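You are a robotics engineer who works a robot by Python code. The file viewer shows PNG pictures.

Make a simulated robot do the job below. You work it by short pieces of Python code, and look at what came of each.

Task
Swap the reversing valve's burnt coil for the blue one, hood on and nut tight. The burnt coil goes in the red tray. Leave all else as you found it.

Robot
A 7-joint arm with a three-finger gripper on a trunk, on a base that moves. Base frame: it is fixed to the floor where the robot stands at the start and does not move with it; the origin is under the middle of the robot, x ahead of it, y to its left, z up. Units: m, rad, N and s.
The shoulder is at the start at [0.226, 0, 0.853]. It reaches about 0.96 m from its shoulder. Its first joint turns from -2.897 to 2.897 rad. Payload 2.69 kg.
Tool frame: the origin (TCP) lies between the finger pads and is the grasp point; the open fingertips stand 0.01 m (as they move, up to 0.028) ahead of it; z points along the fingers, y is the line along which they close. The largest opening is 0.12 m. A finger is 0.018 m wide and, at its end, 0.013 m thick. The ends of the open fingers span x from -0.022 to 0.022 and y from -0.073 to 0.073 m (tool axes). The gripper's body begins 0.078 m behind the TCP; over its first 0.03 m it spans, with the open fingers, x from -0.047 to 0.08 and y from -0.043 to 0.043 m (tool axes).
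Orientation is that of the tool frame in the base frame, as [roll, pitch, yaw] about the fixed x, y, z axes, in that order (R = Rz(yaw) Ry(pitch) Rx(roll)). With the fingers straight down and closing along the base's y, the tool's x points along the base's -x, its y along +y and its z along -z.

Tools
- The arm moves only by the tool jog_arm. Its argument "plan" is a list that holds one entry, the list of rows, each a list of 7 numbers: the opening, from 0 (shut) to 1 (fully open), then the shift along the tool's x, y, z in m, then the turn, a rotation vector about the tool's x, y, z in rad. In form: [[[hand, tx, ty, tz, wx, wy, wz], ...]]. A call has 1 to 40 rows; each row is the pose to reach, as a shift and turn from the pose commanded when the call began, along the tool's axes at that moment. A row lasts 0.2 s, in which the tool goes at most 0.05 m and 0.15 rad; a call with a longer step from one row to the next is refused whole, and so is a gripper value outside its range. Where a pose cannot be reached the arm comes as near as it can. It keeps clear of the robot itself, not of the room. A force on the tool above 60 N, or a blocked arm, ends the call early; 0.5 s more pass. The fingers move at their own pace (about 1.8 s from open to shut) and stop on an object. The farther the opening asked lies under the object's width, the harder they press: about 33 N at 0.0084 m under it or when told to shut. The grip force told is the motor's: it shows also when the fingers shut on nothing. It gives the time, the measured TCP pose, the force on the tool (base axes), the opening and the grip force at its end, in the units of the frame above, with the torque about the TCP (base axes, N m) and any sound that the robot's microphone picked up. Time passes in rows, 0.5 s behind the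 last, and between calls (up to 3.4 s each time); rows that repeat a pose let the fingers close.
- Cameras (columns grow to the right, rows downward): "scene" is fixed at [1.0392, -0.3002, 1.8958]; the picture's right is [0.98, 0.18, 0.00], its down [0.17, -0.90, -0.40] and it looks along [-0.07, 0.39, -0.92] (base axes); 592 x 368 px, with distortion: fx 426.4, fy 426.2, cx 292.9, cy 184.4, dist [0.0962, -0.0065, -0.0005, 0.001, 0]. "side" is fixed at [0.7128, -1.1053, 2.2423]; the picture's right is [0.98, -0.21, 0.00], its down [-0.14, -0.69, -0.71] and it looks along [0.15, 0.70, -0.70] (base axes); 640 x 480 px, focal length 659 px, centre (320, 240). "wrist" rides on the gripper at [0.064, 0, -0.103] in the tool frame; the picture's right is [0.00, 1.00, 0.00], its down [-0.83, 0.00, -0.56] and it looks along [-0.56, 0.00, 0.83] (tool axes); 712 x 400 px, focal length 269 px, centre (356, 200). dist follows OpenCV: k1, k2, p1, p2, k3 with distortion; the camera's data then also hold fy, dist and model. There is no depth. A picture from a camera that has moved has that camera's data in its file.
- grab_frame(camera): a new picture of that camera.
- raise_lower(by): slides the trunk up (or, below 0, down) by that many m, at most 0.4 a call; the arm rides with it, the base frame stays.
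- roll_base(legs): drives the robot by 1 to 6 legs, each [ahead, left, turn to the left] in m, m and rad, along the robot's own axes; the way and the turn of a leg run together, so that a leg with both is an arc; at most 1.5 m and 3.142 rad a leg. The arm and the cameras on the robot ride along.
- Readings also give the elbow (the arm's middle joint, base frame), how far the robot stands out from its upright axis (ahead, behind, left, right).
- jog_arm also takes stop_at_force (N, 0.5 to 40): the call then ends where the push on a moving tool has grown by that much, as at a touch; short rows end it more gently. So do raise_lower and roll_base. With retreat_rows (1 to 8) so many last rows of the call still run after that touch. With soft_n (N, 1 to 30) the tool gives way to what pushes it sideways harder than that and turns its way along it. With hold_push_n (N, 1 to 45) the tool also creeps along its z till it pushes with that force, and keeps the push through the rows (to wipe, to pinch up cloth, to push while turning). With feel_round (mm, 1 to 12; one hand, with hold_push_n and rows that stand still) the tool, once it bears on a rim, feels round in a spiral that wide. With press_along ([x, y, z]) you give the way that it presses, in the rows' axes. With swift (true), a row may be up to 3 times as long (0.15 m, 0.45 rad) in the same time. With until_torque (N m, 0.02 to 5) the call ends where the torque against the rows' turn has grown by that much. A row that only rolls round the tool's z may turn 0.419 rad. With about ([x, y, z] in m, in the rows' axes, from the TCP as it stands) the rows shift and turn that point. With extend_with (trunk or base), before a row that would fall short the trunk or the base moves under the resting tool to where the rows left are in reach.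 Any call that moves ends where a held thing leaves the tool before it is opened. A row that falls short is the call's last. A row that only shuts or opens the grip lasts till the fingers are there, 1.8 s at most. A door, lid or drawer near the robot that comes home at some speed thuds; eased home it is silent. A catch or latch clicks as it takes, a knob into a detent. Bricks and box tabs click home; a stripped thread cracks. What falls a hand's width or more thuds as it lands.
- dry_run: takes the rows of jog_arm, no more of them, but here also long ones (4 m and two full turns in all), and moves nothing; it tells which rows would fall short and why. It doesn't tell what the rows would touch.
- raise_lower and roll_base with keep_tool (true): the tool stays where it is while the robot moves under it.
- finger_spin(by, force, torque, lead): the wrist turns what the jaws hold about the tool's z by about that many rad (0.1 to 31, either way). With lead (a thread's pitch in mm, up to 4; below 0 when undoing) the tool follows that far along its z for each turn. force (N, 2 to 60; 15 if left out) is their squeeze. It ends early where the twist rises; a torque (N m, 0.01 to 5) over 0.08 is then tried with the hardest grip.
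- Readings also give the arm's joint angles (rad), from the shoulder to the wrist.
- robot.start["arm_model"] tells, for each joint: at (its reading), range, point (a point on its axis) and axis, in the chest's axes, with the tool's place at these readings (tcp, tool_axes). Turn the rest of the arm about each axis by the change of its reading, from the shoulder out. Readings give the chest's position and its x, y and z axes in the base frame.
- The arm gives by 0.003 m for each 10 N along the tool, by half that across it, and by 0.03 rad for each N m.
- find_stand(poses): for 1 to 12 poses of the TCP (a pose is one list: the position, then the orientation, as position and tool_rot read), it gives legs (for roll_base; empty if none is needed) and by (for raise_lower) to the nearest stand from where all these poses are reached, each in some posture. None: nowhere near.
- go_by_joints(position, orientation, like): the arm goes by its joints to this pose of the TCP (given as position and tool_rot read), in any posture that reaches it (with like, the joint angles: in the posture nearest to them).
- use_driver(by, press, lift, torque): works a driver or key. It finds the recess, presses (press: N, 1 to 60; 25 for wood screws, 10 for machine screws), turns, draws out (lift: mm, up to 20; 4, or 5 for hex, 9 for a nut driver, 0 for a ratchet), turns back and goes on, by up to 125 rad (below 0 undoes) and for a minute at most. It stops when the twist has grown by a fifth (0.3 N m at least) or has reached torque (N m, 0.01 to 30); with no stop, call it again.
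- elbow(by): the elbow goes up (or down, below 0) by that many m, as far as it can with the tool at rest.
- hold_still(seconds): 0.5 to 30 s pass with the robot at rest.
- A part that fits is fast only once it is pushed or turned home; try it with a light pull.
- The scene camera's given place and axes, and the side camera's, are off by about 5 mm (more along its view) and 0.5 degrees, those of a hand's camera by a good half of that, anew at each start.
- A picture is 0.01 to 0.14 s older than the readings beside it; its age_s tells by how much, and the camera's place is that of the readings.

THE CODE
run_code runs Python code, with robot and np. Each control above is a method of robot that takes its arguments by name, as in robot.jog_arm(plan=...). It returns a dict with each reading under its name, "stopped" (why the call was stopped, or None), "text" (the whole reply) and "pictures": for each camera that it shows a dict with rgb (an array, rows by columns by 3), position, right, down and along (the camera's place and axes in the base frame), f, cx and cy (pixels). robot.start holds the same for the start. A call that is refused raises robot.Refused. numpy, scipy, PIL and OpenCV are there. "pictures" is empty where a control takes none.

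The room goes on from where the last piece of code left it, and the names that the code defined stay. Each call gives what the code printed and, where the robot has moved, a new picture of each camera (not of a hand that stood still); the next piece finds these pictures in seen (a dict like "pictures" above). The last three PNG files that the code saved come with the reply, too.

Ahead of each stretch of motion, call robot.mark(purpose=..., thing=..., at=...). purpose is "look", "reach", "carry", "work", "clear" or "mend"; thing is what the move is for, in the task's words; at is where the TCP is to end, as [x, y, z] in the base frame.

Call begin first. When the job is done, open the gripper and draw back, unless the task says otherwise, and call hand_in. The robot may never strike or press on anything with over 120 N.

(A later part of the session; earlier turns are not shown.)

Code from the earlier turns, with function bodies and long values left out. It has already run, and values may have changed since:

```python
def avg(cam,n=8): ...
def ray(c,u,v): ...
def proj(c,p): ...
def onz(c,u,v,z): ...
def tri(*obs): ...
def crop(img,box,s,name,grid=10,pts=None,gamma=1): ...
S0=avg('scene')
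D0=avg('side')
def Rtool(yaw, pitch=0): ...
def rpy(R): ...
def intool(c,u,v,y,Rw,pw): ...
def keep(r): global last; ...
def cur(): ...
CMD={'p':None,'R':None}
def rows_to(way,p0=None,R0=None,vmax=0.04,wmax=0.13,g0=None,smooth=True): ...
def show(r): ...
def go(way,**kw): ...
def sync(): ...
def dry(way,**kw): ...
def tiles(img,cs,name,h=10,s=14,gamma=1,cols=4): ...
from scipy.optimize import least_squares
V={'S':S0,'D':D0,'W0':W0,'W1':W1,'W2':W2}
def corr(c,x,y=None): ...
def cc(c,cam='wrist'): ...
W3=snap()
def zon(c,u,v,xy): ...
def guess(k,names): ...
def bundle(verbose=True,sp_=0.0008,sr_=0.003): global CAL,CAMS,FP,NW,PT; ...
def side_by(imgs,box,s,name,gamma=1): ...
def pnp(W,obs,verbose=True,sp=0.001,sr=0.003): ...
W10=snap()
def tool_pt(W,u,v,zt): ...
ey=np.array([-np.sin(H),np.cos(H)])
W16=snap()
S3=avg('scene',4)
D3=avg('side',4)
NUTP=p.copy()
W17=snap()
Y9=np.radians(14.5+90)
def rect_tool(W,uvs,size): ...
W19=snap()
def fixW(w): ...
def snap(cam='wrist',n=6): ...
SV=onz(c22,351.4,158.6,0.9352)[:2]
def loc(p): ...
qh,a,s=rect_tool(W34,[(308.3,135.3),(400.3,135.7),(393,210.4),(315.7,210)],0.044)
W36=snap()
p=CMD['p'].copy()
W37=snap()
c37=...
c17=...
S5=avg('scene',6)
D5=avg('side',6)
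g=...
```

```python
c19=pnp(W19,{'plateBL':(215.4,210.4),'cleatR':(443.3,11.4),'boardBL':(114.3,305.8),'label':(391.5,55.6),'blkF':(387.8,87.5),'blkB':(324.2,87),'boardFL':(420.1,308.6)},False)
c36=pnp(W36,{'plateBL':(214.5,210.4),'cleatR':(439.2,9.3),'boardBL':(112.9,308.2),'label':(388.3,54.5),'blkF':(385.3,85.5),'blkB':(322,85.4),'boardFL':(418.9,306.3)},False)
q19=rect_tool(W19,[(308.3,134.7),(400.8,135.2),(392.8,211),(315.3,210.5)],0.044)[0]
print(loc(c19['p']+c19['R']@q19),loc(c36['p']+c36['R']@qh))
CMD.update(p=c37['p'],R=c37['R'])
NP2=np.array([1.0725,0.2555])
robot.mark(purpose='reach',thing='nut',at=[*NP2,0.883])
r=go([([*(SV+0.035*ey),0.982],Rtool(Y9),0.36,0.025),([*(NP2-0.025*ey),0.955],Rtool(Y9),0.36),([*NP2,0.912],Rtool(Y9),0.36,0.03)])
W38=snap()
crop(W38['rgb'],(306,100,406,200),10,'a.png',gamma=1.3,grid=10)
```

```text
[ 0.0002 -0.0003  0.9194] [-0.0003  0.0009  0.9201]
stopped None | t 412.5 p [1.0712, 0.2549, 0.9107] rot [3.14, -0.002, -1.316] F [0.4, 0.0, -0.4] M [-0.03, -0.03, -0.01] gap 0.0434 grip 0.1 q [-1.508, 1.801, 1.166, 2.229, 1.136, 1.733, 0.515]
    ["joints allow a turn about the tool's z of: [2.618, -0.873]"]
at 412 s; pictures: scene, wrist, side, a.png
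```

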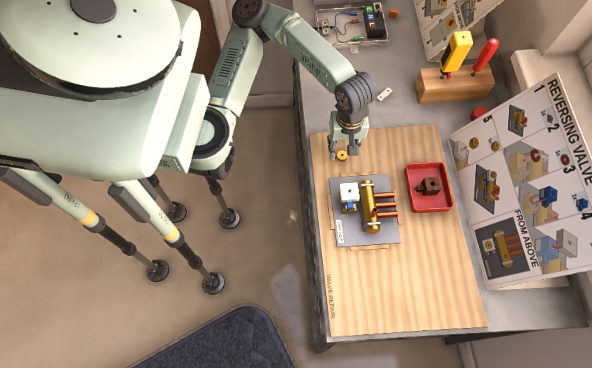

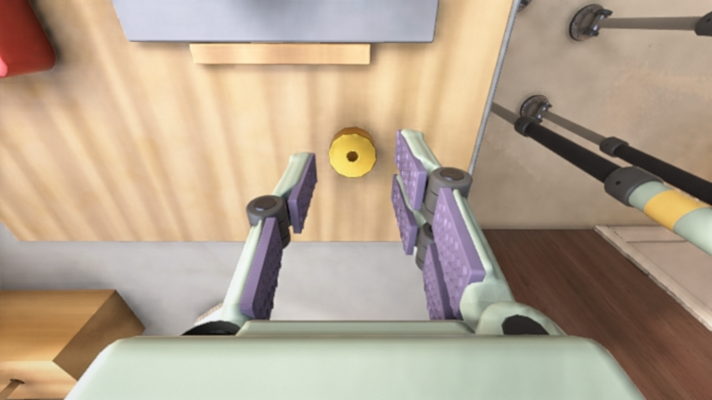

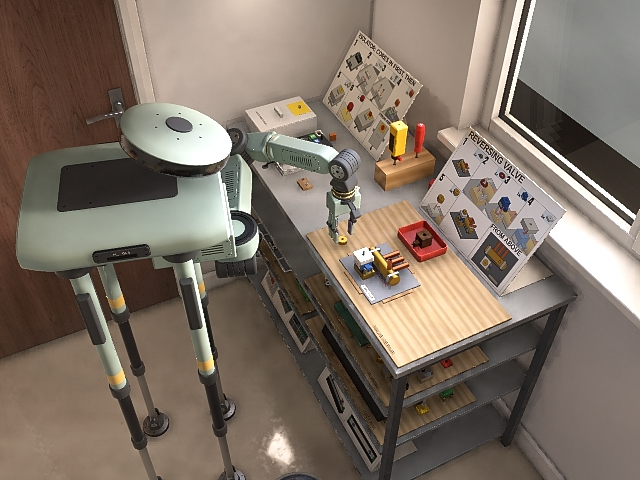

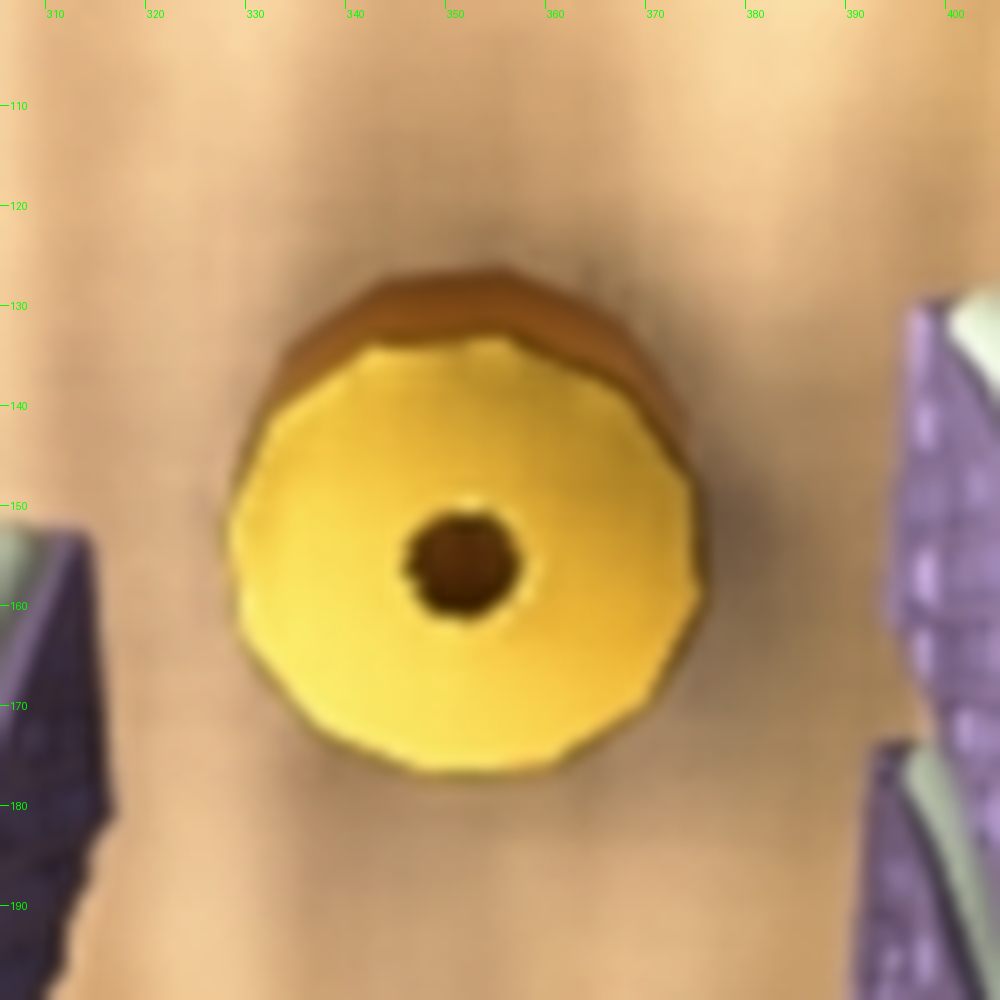

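```python
def fit12(W,uvs,R=0.015):
    uvs=np.array(uvs,float);c=cc(W)
    def pts(x):
        ang=x[3]+np.arange(12)*np.pi/6
        Q=np.stack([x[0]+R*np.cos(ang),x[1]+R*np.sin(ang),np.full(12,x[2])],1)
        return np.array([proj(c,W['p']+W['R']@k) for k in Q])
    def res(x):
        P=pts(x);return np.concatenate([P[np.argmin(np.linalg.norm(P-u,axis=1))]-u for u in uvs])
    best=None
    for z0 in (0.015,0.04):
      q0=tool_pt(W,*uvs.mean(0),z0)
      for ph in (-0.2,0,0.2):
        s=least_squares(res,[q0[0],q0[1],z0,ph],x_scale=[.001,.001,.001,.05])
        if best is None or s.cost<best.cost:best=s
    x=best.x;x[3]=(x[3]+np.pi/12)%(np.pi/6)-np.pi/12
    return x,np.sqrt(2*best.cost/len(uvs))
x,e=fit12(W38,[(355.6,133),(367.6,138),(374.8,147.5),(376,158.8),(371,170),(360.5,176.2),(348,177),(336.5,172),(329.3,162),(328,151),(332.5,141),(342.3,134)]);print(x,np.degrees(x[3]),e)
print(tool_pt(W38,351.7,156,x[2]),W38['p']+W38['R']@x[:3])
x3,e=fit12(W16,[(359,150.3),(373.3,156.5),(381.3,167.5),(382.3,180),(376,191.8),(363.5,199),(350,200),(336,194.5),(328,184.5),(326.5,171),(331.5,159.5),(344,151.3)]);print(x3,np.degrees(x3[3]),e)
```

```text
[-0.0002 -0.0019  0.0456  0.1659] 9.507638866848596 0.7213351036933957
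[-0.0005 -0.002   0.0456] [1.0723 0.2582 0.8641]
[ 0.0009 -0.0003  0.0171  0.1713] 9.815867330786105 0.5419540463085641
at 412 s; pictures: none, as the robot has not moved
```

```python
CMD.update(p=W38['p'],R=W38['R'])
ctr=W38['p']+W38['R']@np.array([x[0]-0.0002,x[1],x[2]])
yaw_now=np.arctan2(-W38['R'][1,0],-W38['R'][0,0]);YN=yaw_now-x[3]
tgt=ctr+[0,0,0.0175]
r=go([(tgt,Rtool(YN),0.36,0.012)])
r=go([(tgt,Rtool(YN),0.18)])
W39=snap()
CMD.update(p=W39['p'],R=W39['R']);p=CMD['p'].copy()
robot.mark(purpose='carry',thing='nut',at=[*SV,0.957])
r=go([(p+[0,0,0.03],CMD['R'],0.18,0.015),([*(NP2-0.025*ey),0.96],Rtool(Y9-0.05),0.18),([*(SV+0.035*ey),0.988],Rtool(Y9),0.18),([*SV,0.977],Rtool(Y9),0.18,0.02)])
W40=snap()
V['tmp']=W40
g=guess('tmp',['plateBL','cleatR','pipe','boardBL','label','blkF','blkB','boardFL']);print(g);del V['tmp']
tiles(W40['rgb'],list(g.values()),'b.png',gamma=1.3)
crop(W40['rgb'],(306,105,406,210),10,'a.png',gamma=1.3,grid=10)
```

```text
stopped None | t 413.5 p [1.0728, 0.2565, 0.8832] rot [3.141, -0.001, -1.488] F [0.0, 0.3, -0.4] M [-0.02, 0.05, 0.02] gap 0.0434 grip 0.1 q [-1.496, 1.742, 1.215, 2.257, 1.208, 1.726, 0.67]
    ["joints allow a turn about the tool's z of: [2.443, -1.222]"]
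stopped None | t 414.6 p [1.0729, 0.2565, 0.8831] rot [3.141, -0.003, -1.488] F [-0.4, -0.2, -0.1] M [0.02, -0.01, 0.01] gap 0.0284 grip 19.0 q [-1.496, 1.742, 1.215, 2.257, 1.208, 1.726, 0.67]
    ['mean force: [0.17, 0.1, 0.28]', "joints allow a turn about the tool's z of: [2.443, -1.222]"]
stopped None | t 416.7 p [1.1045, 0.1299, 0.9777] rot [-3.14, 0.004, -1.313] F [-0.8, 0.1, -0.3] M [0.03, -0.01, 0.0] gap 0.0284 grip 19.2 q [-1.147, 1.991, 1.117, 2.073, 0.981, 1.73, 0.246]
    ["joints allow a turn about the tool's z of: [2.793, -0.524]"]
{'plateBL': (np.float64(236.9), np.float64(186.8)), 'cleatR': (np.float64(429.1), np.float64(14.1)), 'pipe': (np.float64(257.7), np.float64(51.3)), 'boardBL': (np.float64(140.6), np.float64(278.5)), 'label': (np.float64(387.5), np.float64(51.6)), 'blkF': (np.float64(384.5), np.float64(76.6)), 'blkB': (np.float64(332.4), np.float64(76.3)), 'boardFL': (np.float64(415.6), np.float64(279.5))}
at 417 s; pictures: scene, wrist, side, b.png, a.png
```

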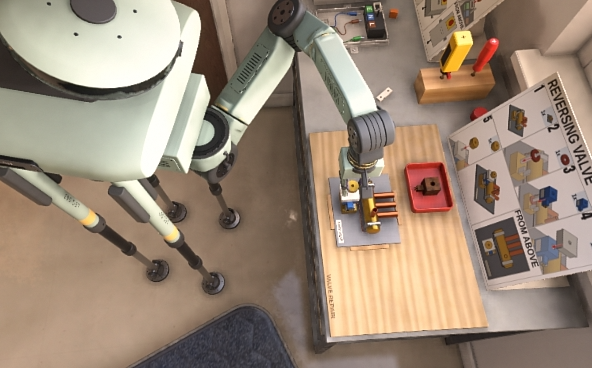

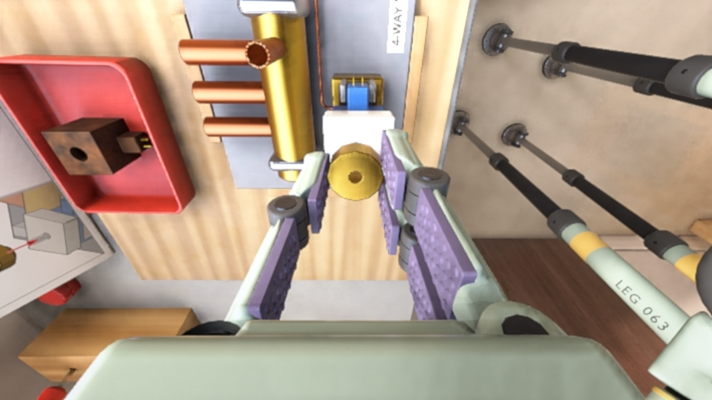

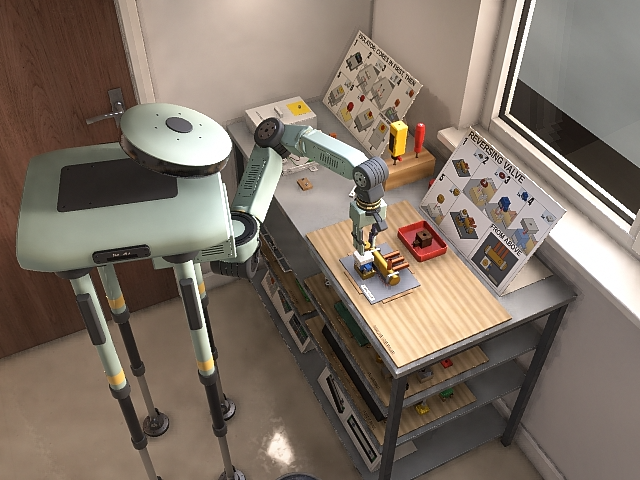

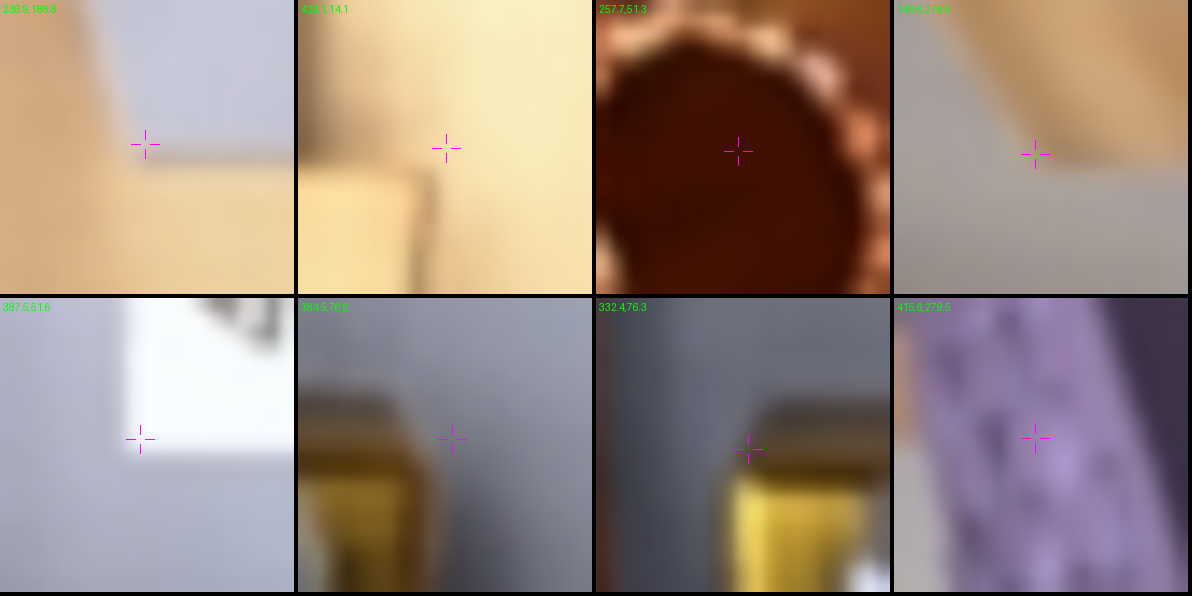

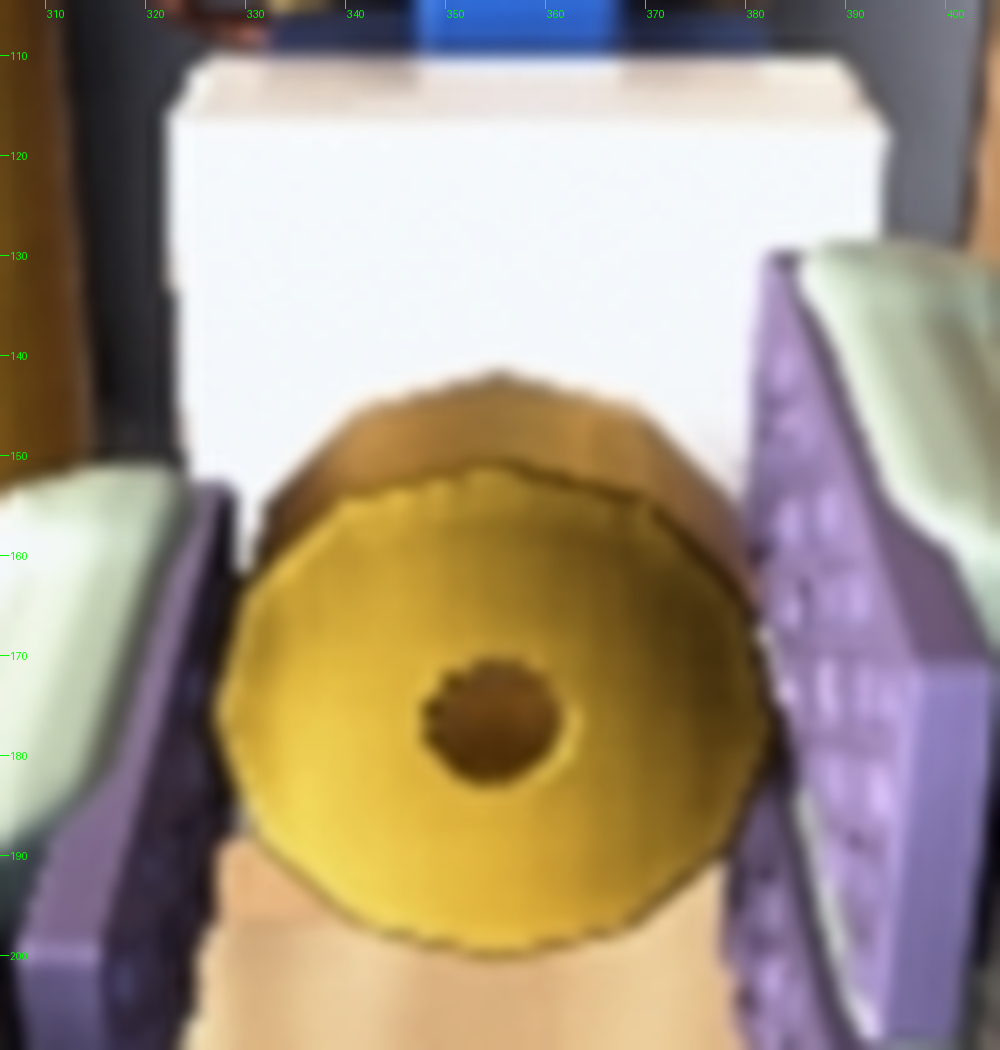

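```python
c40=pnp(W40,{'plateBL':(236.3,188.2),'cleatR':(428,15.6),'pipe':(256.5,54.2),'boardBL':(141,279.3),'label':(386.3,52.7),'blkF':(383.4,78.8),'blkB':(331.2,78.4)})
xn,e=fit12(W40,[(355.3,150.3),(370.3,154.5),(380.5,165),(383,177.3),(379,189),(368.5,197.7),(355,200.7),(341.5,197.7),(331,189),(326.8,176.5),(329.8,163.8),(340,154)]);print(xn,np.degrees(xn[3]),e,tool_pt(W40,354.7,176.7,xn[2]))
qn=np.array([xn[0],xn[1],xn[2]])
print(c40['p']+c40['R']@(qn+[0,0,0.016])-np.r_[SV,0],c40['R'])
CMD.update(p=c40['p'],R=c40['R'])
offn=(Rtool(Y9)@qn)[:2]
robot.mark(purpose='work',thing='nut',at=[*(SV-offn),0.957])
r=go([([*(SV-offn),0.9715],Rtool(Y9),0.18)],vmax=0.003,stop_at_force=3)
W41=snap()
V['tmp']=W41
g=guess('tmp',['plateBL','cleatR','pipe','boardBL','label','blkF','blkB','boardFL']);print(g);del V['tmp']
tiles(W41['rgb'],list(g.values()),'b.png',gamma=1.3)
crop(W41['rgb'],(306,105,406,210),10,'a.png',gamma=1.3,grid=10)
```

```text
pose corr [-0.0003 -0.0013 -0.0004  0.0011  0.0004 -0.002 ] tcp [1.1042 0.129  0.9765] res {'plateBL': array([ 0.2, -0.1]), 'cleatR': array([-0.1,  0.2]), 'pipe': array([-0.1, -0. ]), 'boardBL': array([-0.2,  0.1]), 'label': array([0.2, 0.5]), 'blkF': array([ 0. , -0.5]), 'blkB': array([ 0.2, -0.3])}
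[0.0003 0.0001 0.0173 0.0052] 0.3005384884151495 0.31147373505764875 [ 0.0005 -0.0001  0.0173]
[ 0.0017 -0.0007  0.9432] [[ 0.2522 -0.9677 -0.0002]
 [-0.9677 -0.2522  0.0056]
 [-0.0054 -0.0012 -1.    ]]
stopped None | t 417.6 p [1.1037, 0.1306, 0.9708] rot [3.14, -0.004, -1.316] F [-0.4, 0.3, -0.3] M [-0.01, -0.03, 0.0] gap 0.0284 grip 19.7 q [-1.155, 1.979, 1.119, 2.089, 0.988, 1.717, 0.246]
    ["joints allow a turn about the tool's z of: [2.793, -0.524]"]
{'plateBL': (np.float64(233.7), np.float64(190.5)), 'cleatR': (np.float64(429.6), np.float64(13.7)), 'pipe': (np.float64(252.4), np.float64(50.8)), 'boardBL': (np.float64(136.1), np.float64(283.9)), 'label': (np.float64(387.1), np.float64(52.2)), 'blkF': (np.float64(384.1), np.float64(77.6)), 'blkB': (np.float64(330.6), np.float64(77.3)), 'boardFL': (np.float64(416.4), np.float64(284.5))}
at 418 s; pictures: scene, wrist, side, b.png, a.png
```

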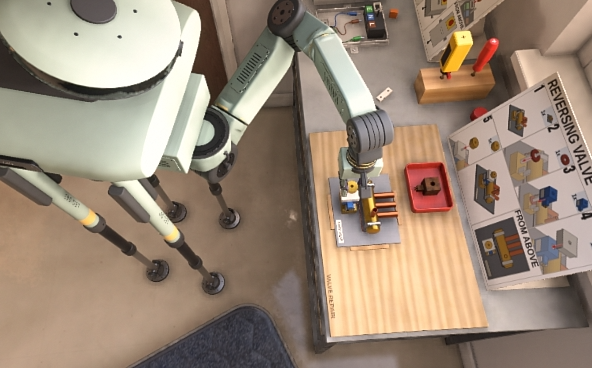

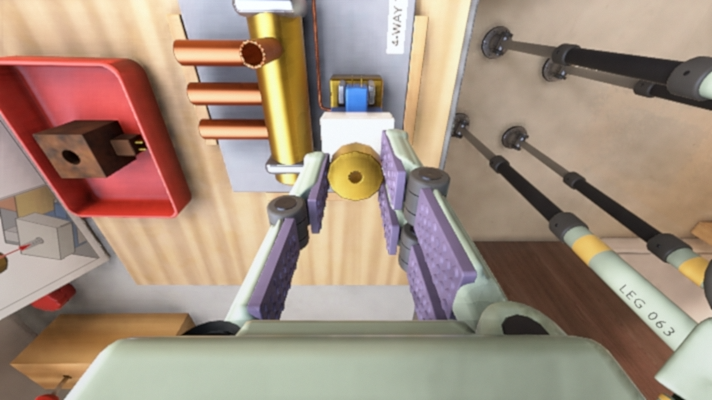

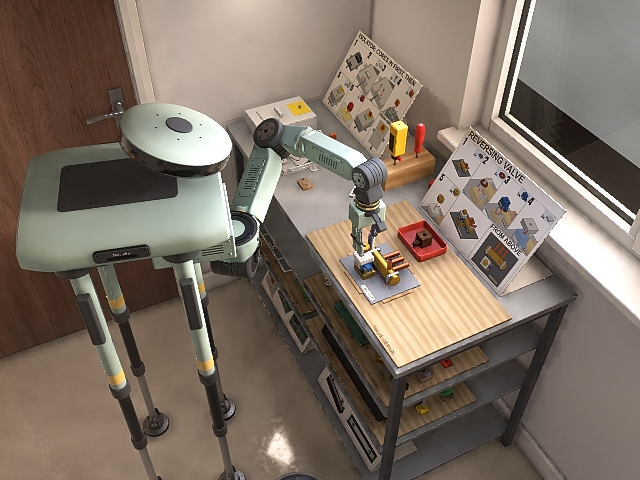

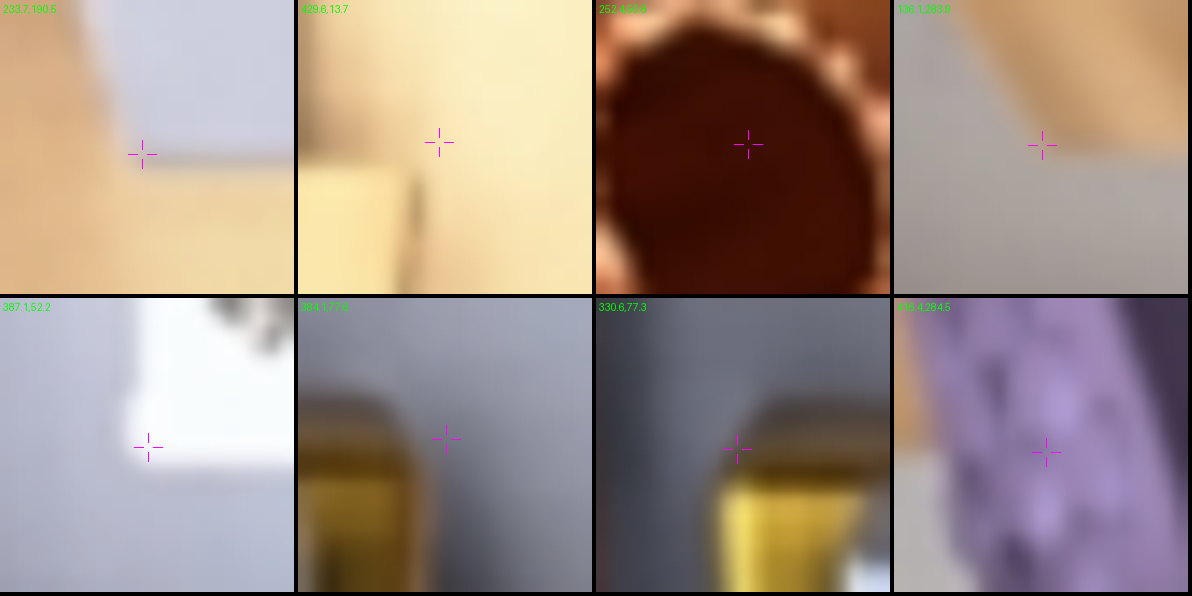

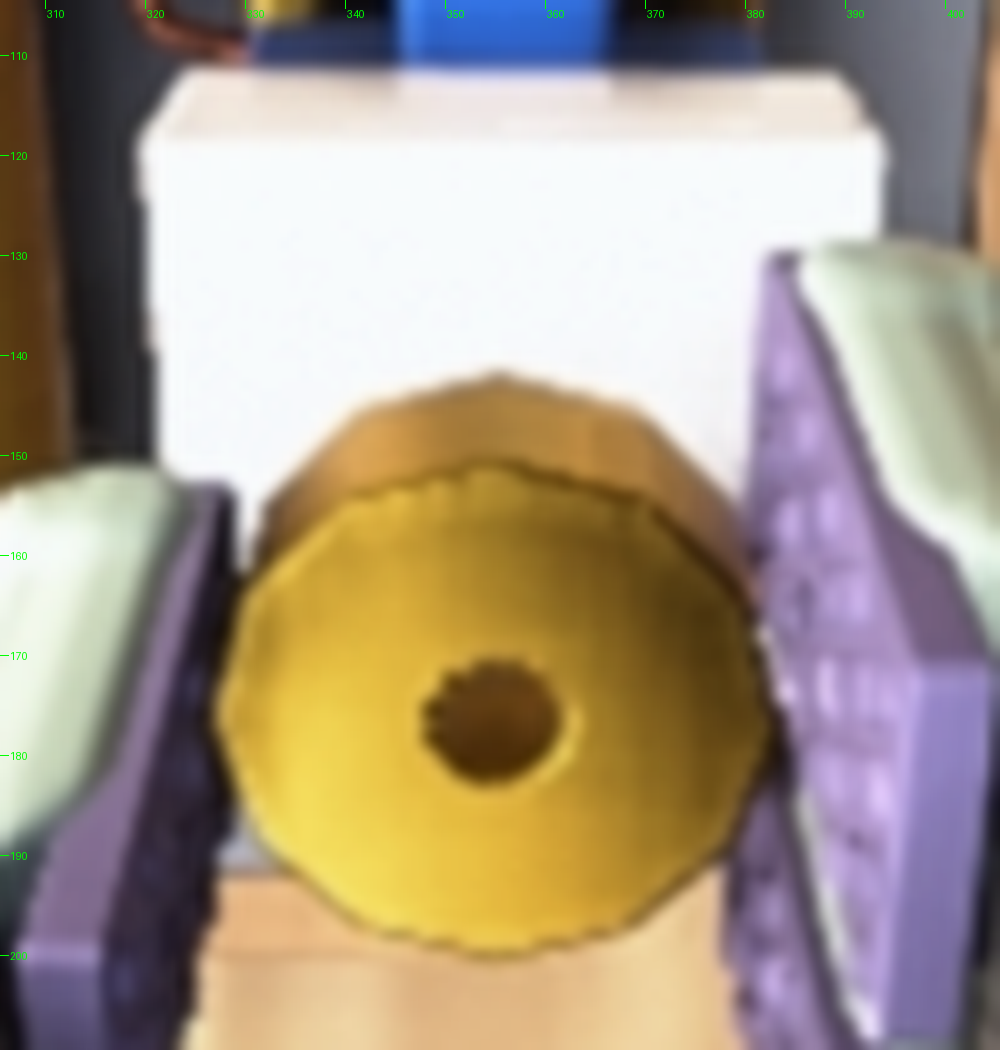

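```python
c41=pnp(W41,{'plateBL':(232.6,191.6),'cleatR':(428.1,15.2),'pipe':(251.4,53.4),'boardBL':(136.3,284.5),'label':(385.5,53.6),'blkF':(382.9,79.8),'blkB':(329.3,79.6)})
print(c41['p']+c41['R']@(qn+[0,0,0.016])-np.r_[SV,0],c41['R'])
SV2=SV+np.array([0.0002,-0.0002])
CMD.update(p=c41['p'],R=c41['R'])
r=go([([*(SV2-offn),0.9705],Rtool(Y9),0.18),([*(SV2-offn),0.951],Rtool(Y9),0.18)],vmax=0.0015,stop_at_force=3)
W42=snap()
crop(W42['rgb'],(306,105,406,210),10,'a.png',gamma=1.3,grid=10)
```

```text
pose corr [-0.0004 -0.0013 -0.      0.0007  0.0008 -0.0009] tcp [1.1031 0.13   0.9709] res {'plateBL': array([ 0.5, -0. ]), 'cleatR': array([-0. ,  0.3]), 'pipe': array([-0.3,  0.1]), 'boardBL': array([-0.3,  0.1]), 'label': array([0.3, 0.3]), 'blkF': array([-0.1, -0.5]), 'blkB': array([ 0.2, -0.5])}
[ 0.0007 -0.      0.9376] [[ 0.2516 -0.9678  0.0013]
 [-0.9678 -0.2516 -0.0048]
 [ 0.005  -0.0001 -1.    ]]
stopped stopped in row 12: the force on the tool changed by as much as was asked; the commanded pose now lies on the row's line, as far along as the tool got | t 420.4 p [1.1027, 0.1305, 0.9574] rot [-3.14, 0.0, -1.316] F [0.2, -0.3, 0.1] M [-0.02, -0.03, -0.02] gap 0.0277 grip 19.3 q [-1.155, 1.969, 1.143, 2.115, 1.011, 1.7, 0.237]
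    ["joints allow a turn about the tool's z of: [2.793, -0.698]", "stopped in row 12: the force on the tool changed by as much as was asked; the commanded pose now lies on the row's line, as far along as the tool got"]
at 420 s; pictures: scene, wrist, side, a.png
```

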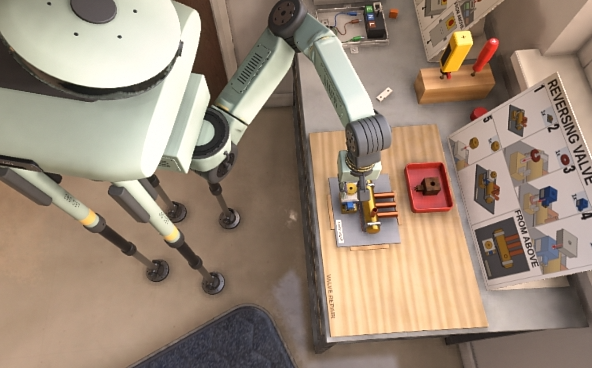

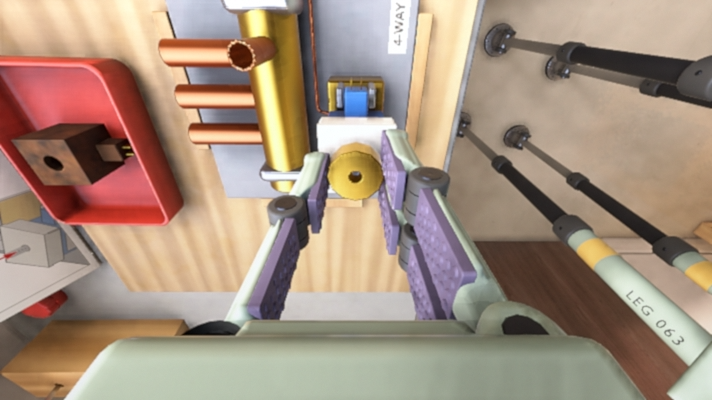

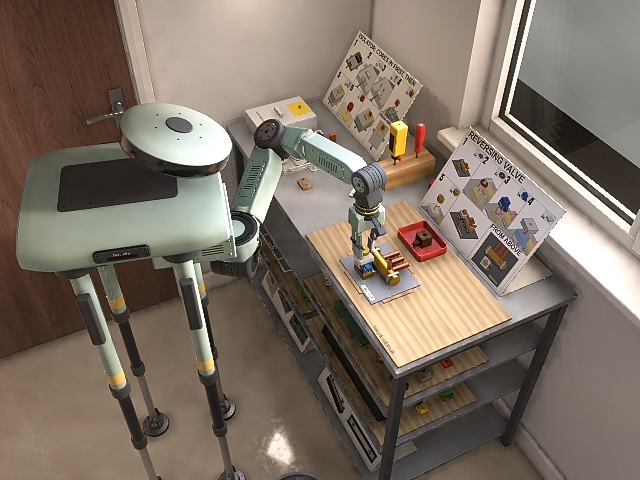

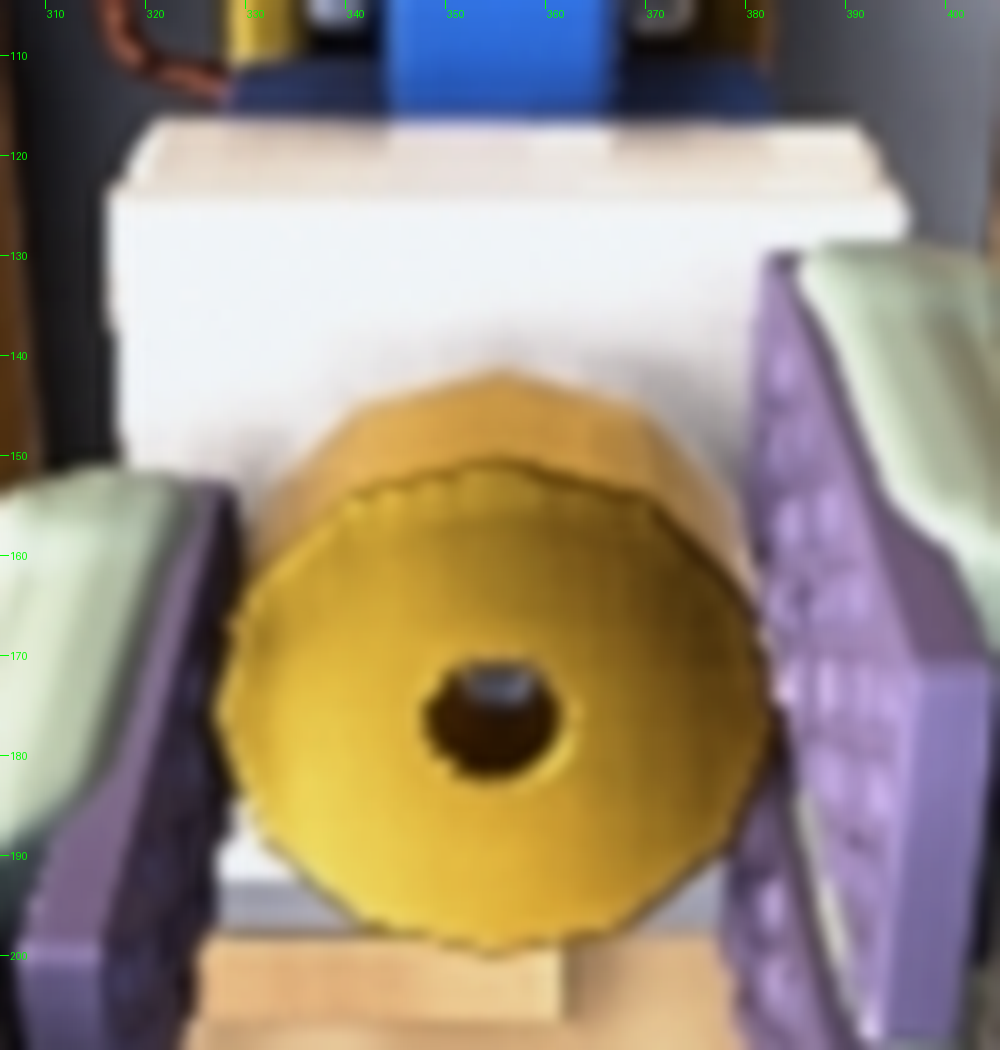

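```python
n=25;A=2.4
rows=[[0.18,0,0,0.0008,0,0,0]]+[[0.18,0,0,0.0008+0.001*A*i/n/6.283,0,0,A*i/n] for i in range(1,n+1)]
r=keep(robot.jog_arm(plan=[rows],until_torque=0.2)); show(r)
W43=snap()
crop(W43['rgb'],(306,105,406,210),10,'a.png',gamma=1.3,grid=10)
```

```text
stopped None | t 426.0 p [1.1034, 0.1302, 0.9568] rot [3.141, 0.004, 2.565] F [1.7, -4.4, -0.4] M [-0.04, 0.04, 0.03] gap 0.0277 grip 19.1 q [-1.098, 1.852, 1.093, 2.119, 1.072, 1.803, 2.573]
    ["joints allow a turn about the tool's z of: [0.524, -1.222]"]
at 426 s; pictures: scene, wrist, side, a.png
```

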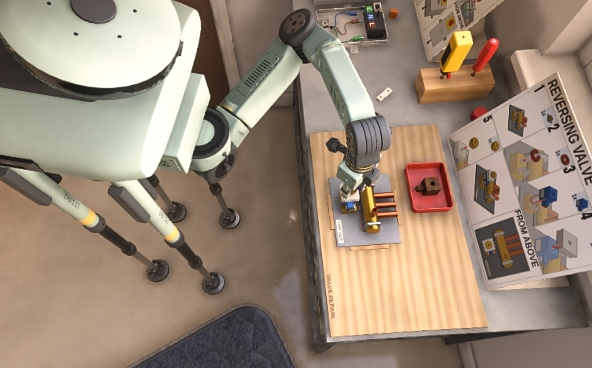

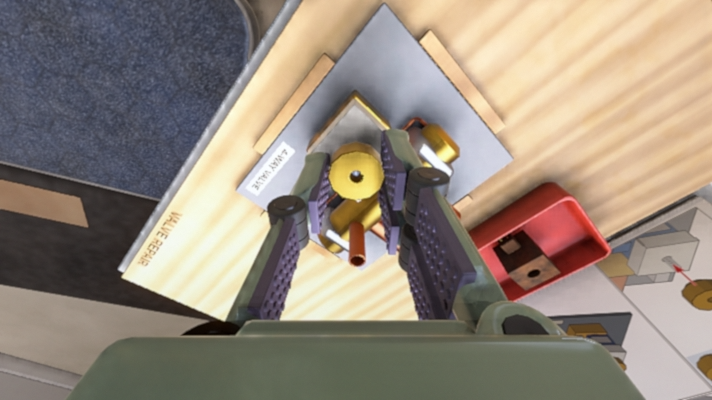

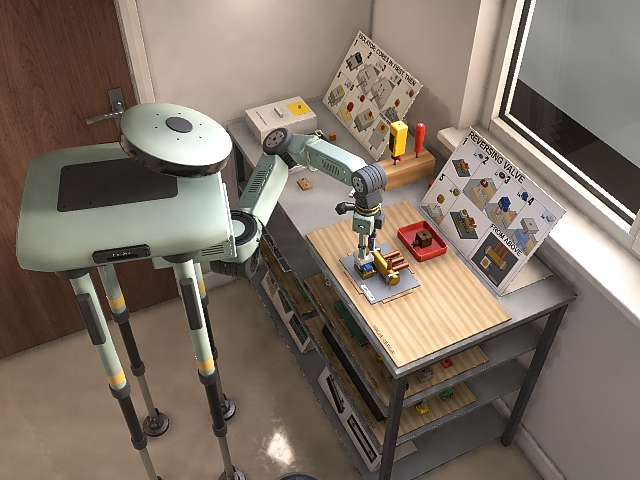

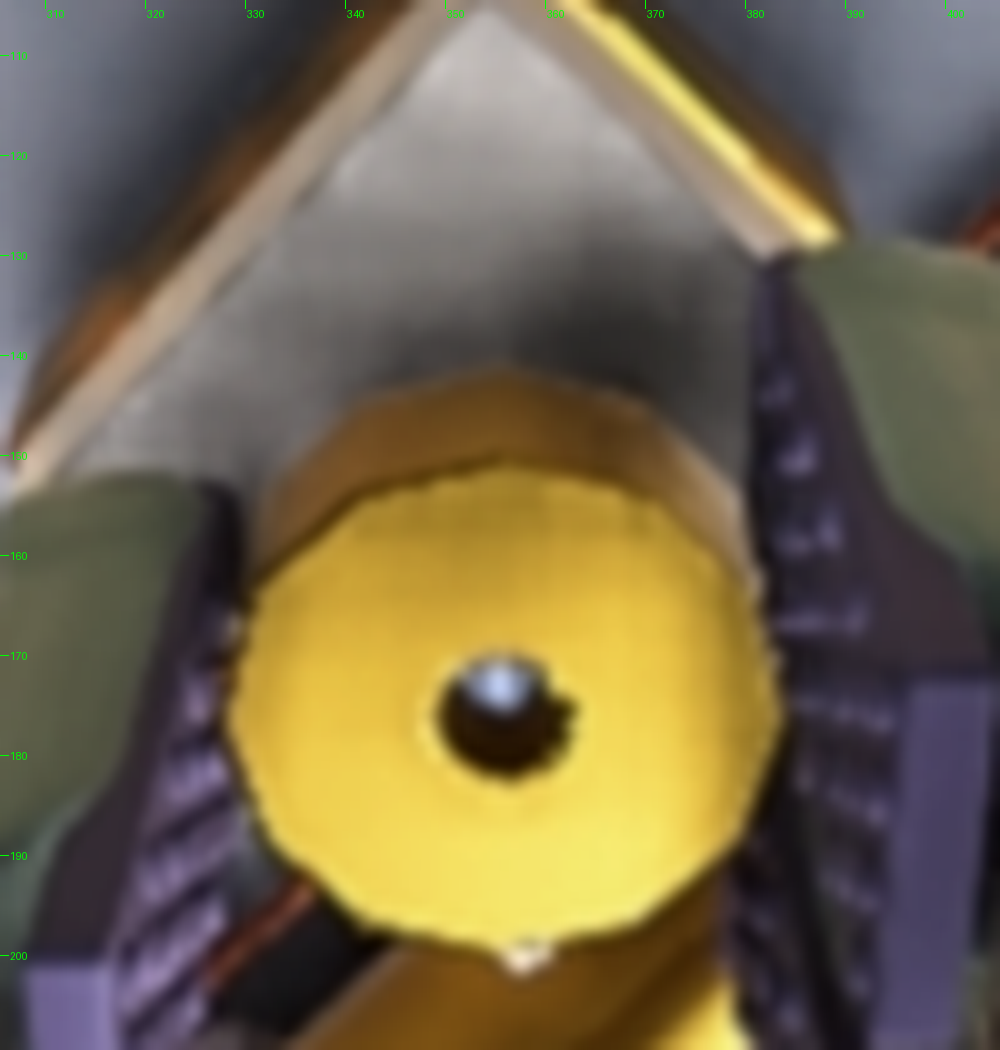

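```python
from scipy.ndimage import map_coordinates, gaussian_filter
from scipy.optimize import minimize
def find_nut(W,z0=0.017,draw=None):
    c=cc(W);I=gaussian_filter(W['rgb'].astype(float),(0.7,0.7,0))
    G=np.sqrt(sum(np.gradient(I[...,k])[0]**2+np.gradient(I[...,k])[1]**2 for k in range(3)));G=np.minimum(G,25)
    t=np.linspace(0,1,4,endpoint=False)
    def outline(x):
        ang=x[3]+np.arange(13)*np.pi/6;Vx=np.stack([np.cos(ang),np.sin(ang)],1)*0.015
        P=(Vx[:-1,None]*(1-t)[None,:,None]+Vx[1:,None]*t[None,:,None]).reshape(-1,2)
        b=np.arange(16)*np.pi/8;P=np.r_[P,0.00365*np.stack([np.cos(b),np.sin(b)],1)]
        Q=np.c_[P+x[:2],np.full(len(P),x[2])]
        return proj(c,W['p']+Q@W['R'].T)
    def f(y):
        x=y*np.array([.001,.001,.001,.05]);uv=outline(x)
        return -map_coordinates(G,[uv[:,1],uv[:,0]],order=1).mean()
    c0=sorted([(f(np.array([a,b,z0*1000,ph])),a,b,ph) for a in np.arange(-3,3.1,.5) for b in np.arange(-3,3.1,.5) for ph in (-3.5,0,3.5)])[:4]
    best=min([minimize(f,[a,b,z0*1000,ph],method='Nelder-Mead',options=dict(initial_simplex=np.array([a,b,z0*1000,ph])+np.r_[np.zeros((1,4)),np.diag([.4,.4,1,1.5])])) for _,a,b,ph in c0],key=lambda s:s.fun)
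    x=best.x*np.array([.001,.001,.001,.05]);x[3]=(x[3]+np.pi/12)%(np.pi/6)-np.pi/12
    if draw: crop(W['rgb'],(306,125,406,225),8,draw,gamma=1.3,grid=10,pts=outline(x)[:48:4])
    return x
for w in (W3,W10,W40,W42,W43): print(find_nut(w))
B=7*np.pi/6;n=12
rows=[[0.34,0,0,0,0,0,0]]+[[0.34,0,0,0,0,0,-B*i/n] for i in range(1,n+1)]
print(robot.dry_run(plan=[rows])['text'])
r=keep(robot.jog_arm(plan=[rows])); show(r)
W44=snap();xn=find_nut(W44,draw='a.png');print(xn)
```

```text
[-0.0008  0.0005  0.0174 -0.0034]
[-0.003  -0.0005  0.0195 -0.1221]
[0.0011 0.0001 0.0157 0.0578]
[ 0.0013  0.0001  0.016  -0.0575]
[-0.0009  0.0007  0.0194 -0.0216]
every row is in reach
stopped None | t 429.2 p [1.1018, 0.1305, 0.9554] rot [-3.141, 0.001, -0.049] F [0.7, -0.3, 0.3] M [-0.01, 0.02, 0.01] gap 0.0404 grip 0.1 q [-1.164, 1.983, 1.154, 2.117, 1.002, 1.681, -1.019]
    ["joints allow a turn about the tool's z of: [4.189, -0.524]"]
[-0.0018  0.0008  0.0184  0.0129]
at 429 s; pictures: scene, wrist, side, a.png
```

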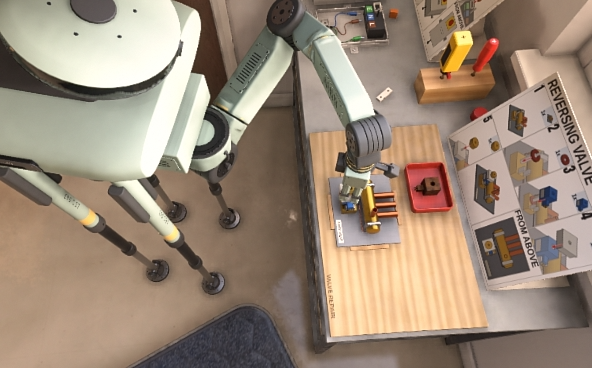

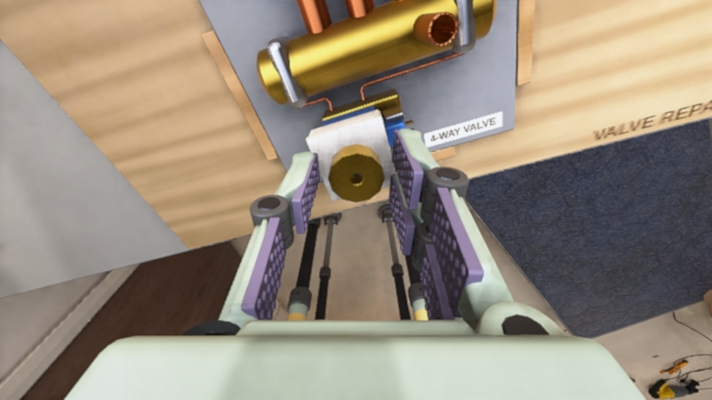

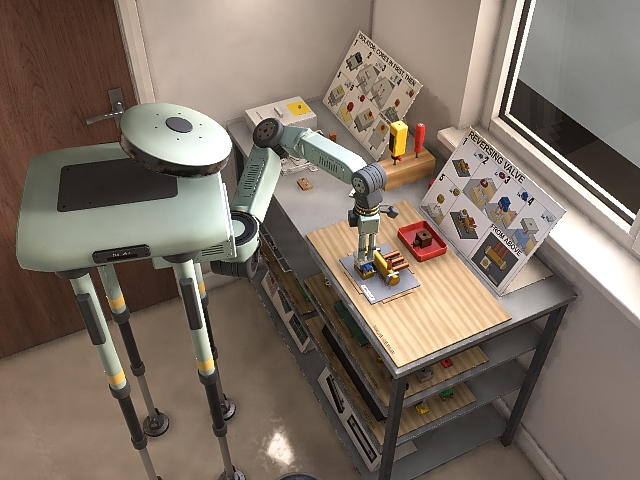

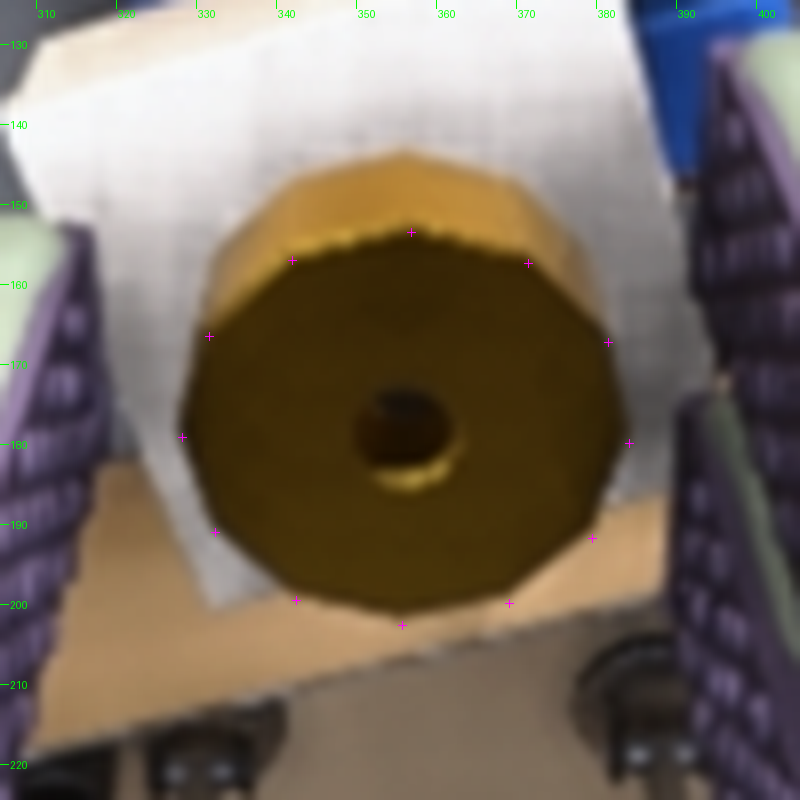

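```python
TURNED=2.4
YA=np.pi-0.049;YE=YA-B
SH_A=np.array([-0.0010,-0.0005]);SH_E=np.array([0.0003,-0.0007])
state={'sh':np.zeros(2),'yaw':YA}
def stroke(step=0.2,ut=0.2,g=0.18,A=B,pitch=0.001):
    R0=Rtool(state['yaw']);n=int(np.ceil(A/step));rows=[]
    for i in range(n+1):
        ya=state['yaw']-A*i/n;t=(YA-ya)/B
        sh=SH_A+(SH_E-SH_A)*t
        d=R0.T@np.r_[sh-state['sh'],-pitch*A*i/n/6.283]
        rows.append([g,*map(float,d),0,0,float(A*i/n)])
    if np.linalg.norm(rows[0][1:3])>1e-6: rows=[rows[0]]*2+rows
    r=keep(robot.jog_arm(plan=[rows],until_torque=ut));show(r)
    state.update(sh=sh,yaw=ya);return r
def wind():
    R0=Rtool(state['yaw']);A=YA-state['yaw'];n=int(np.ceil(A/0.31))
    d=R0.T@np.r_[SH_A-state['sh'],0]
    rows=[[0.34,0,0,0,0,0,0]]+[[0.34,*map(float,d*i/n),0,0,float(-A*i/n)] for i in range(1,n+1)]
    try: r=keep(robot.jog_arm(plan=[rows]))
    except robot.Refused as e:
        print('refused',e)
        rows=[[0.34,0,0,0,0,0,0]]+[[0.34,0,0,0,0,0,float(-A*i/n)] for i in range(1,n+1)]
        r=keep(robot.jog_arm(plan=[rows]));show(r);state.update(yaw=YA);return r
    show(r);state.update(sh=SH_A.copy(),yaw=YA);return r
R0=Rtool(YA)
try:
    r=stroke(step=0.147)
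except robot.Refused as e: print(e)
W45=snap()
crop(W45['rgb'],(306,105,406,210),10,'a.png',gamma=1.3,grid=10)
```

```text
stopped None | t 435.2 p [1.1032, 0.1298, 0.9553] rot [3.142, 0.004, 2.568] F [-0.1, -3.4, 0.2] M [0.03, -0.08, 0.03] gap 0.0284 grip 19.2 q [-1.103, 1.861, 1.098, 2.122, 1.068, 1.789, 2.574]
    ["joints allow a turn about the tool's z of: [0.524, -1.222]"]
at 435 s; pictures: scene, wrist, side, a.png
```

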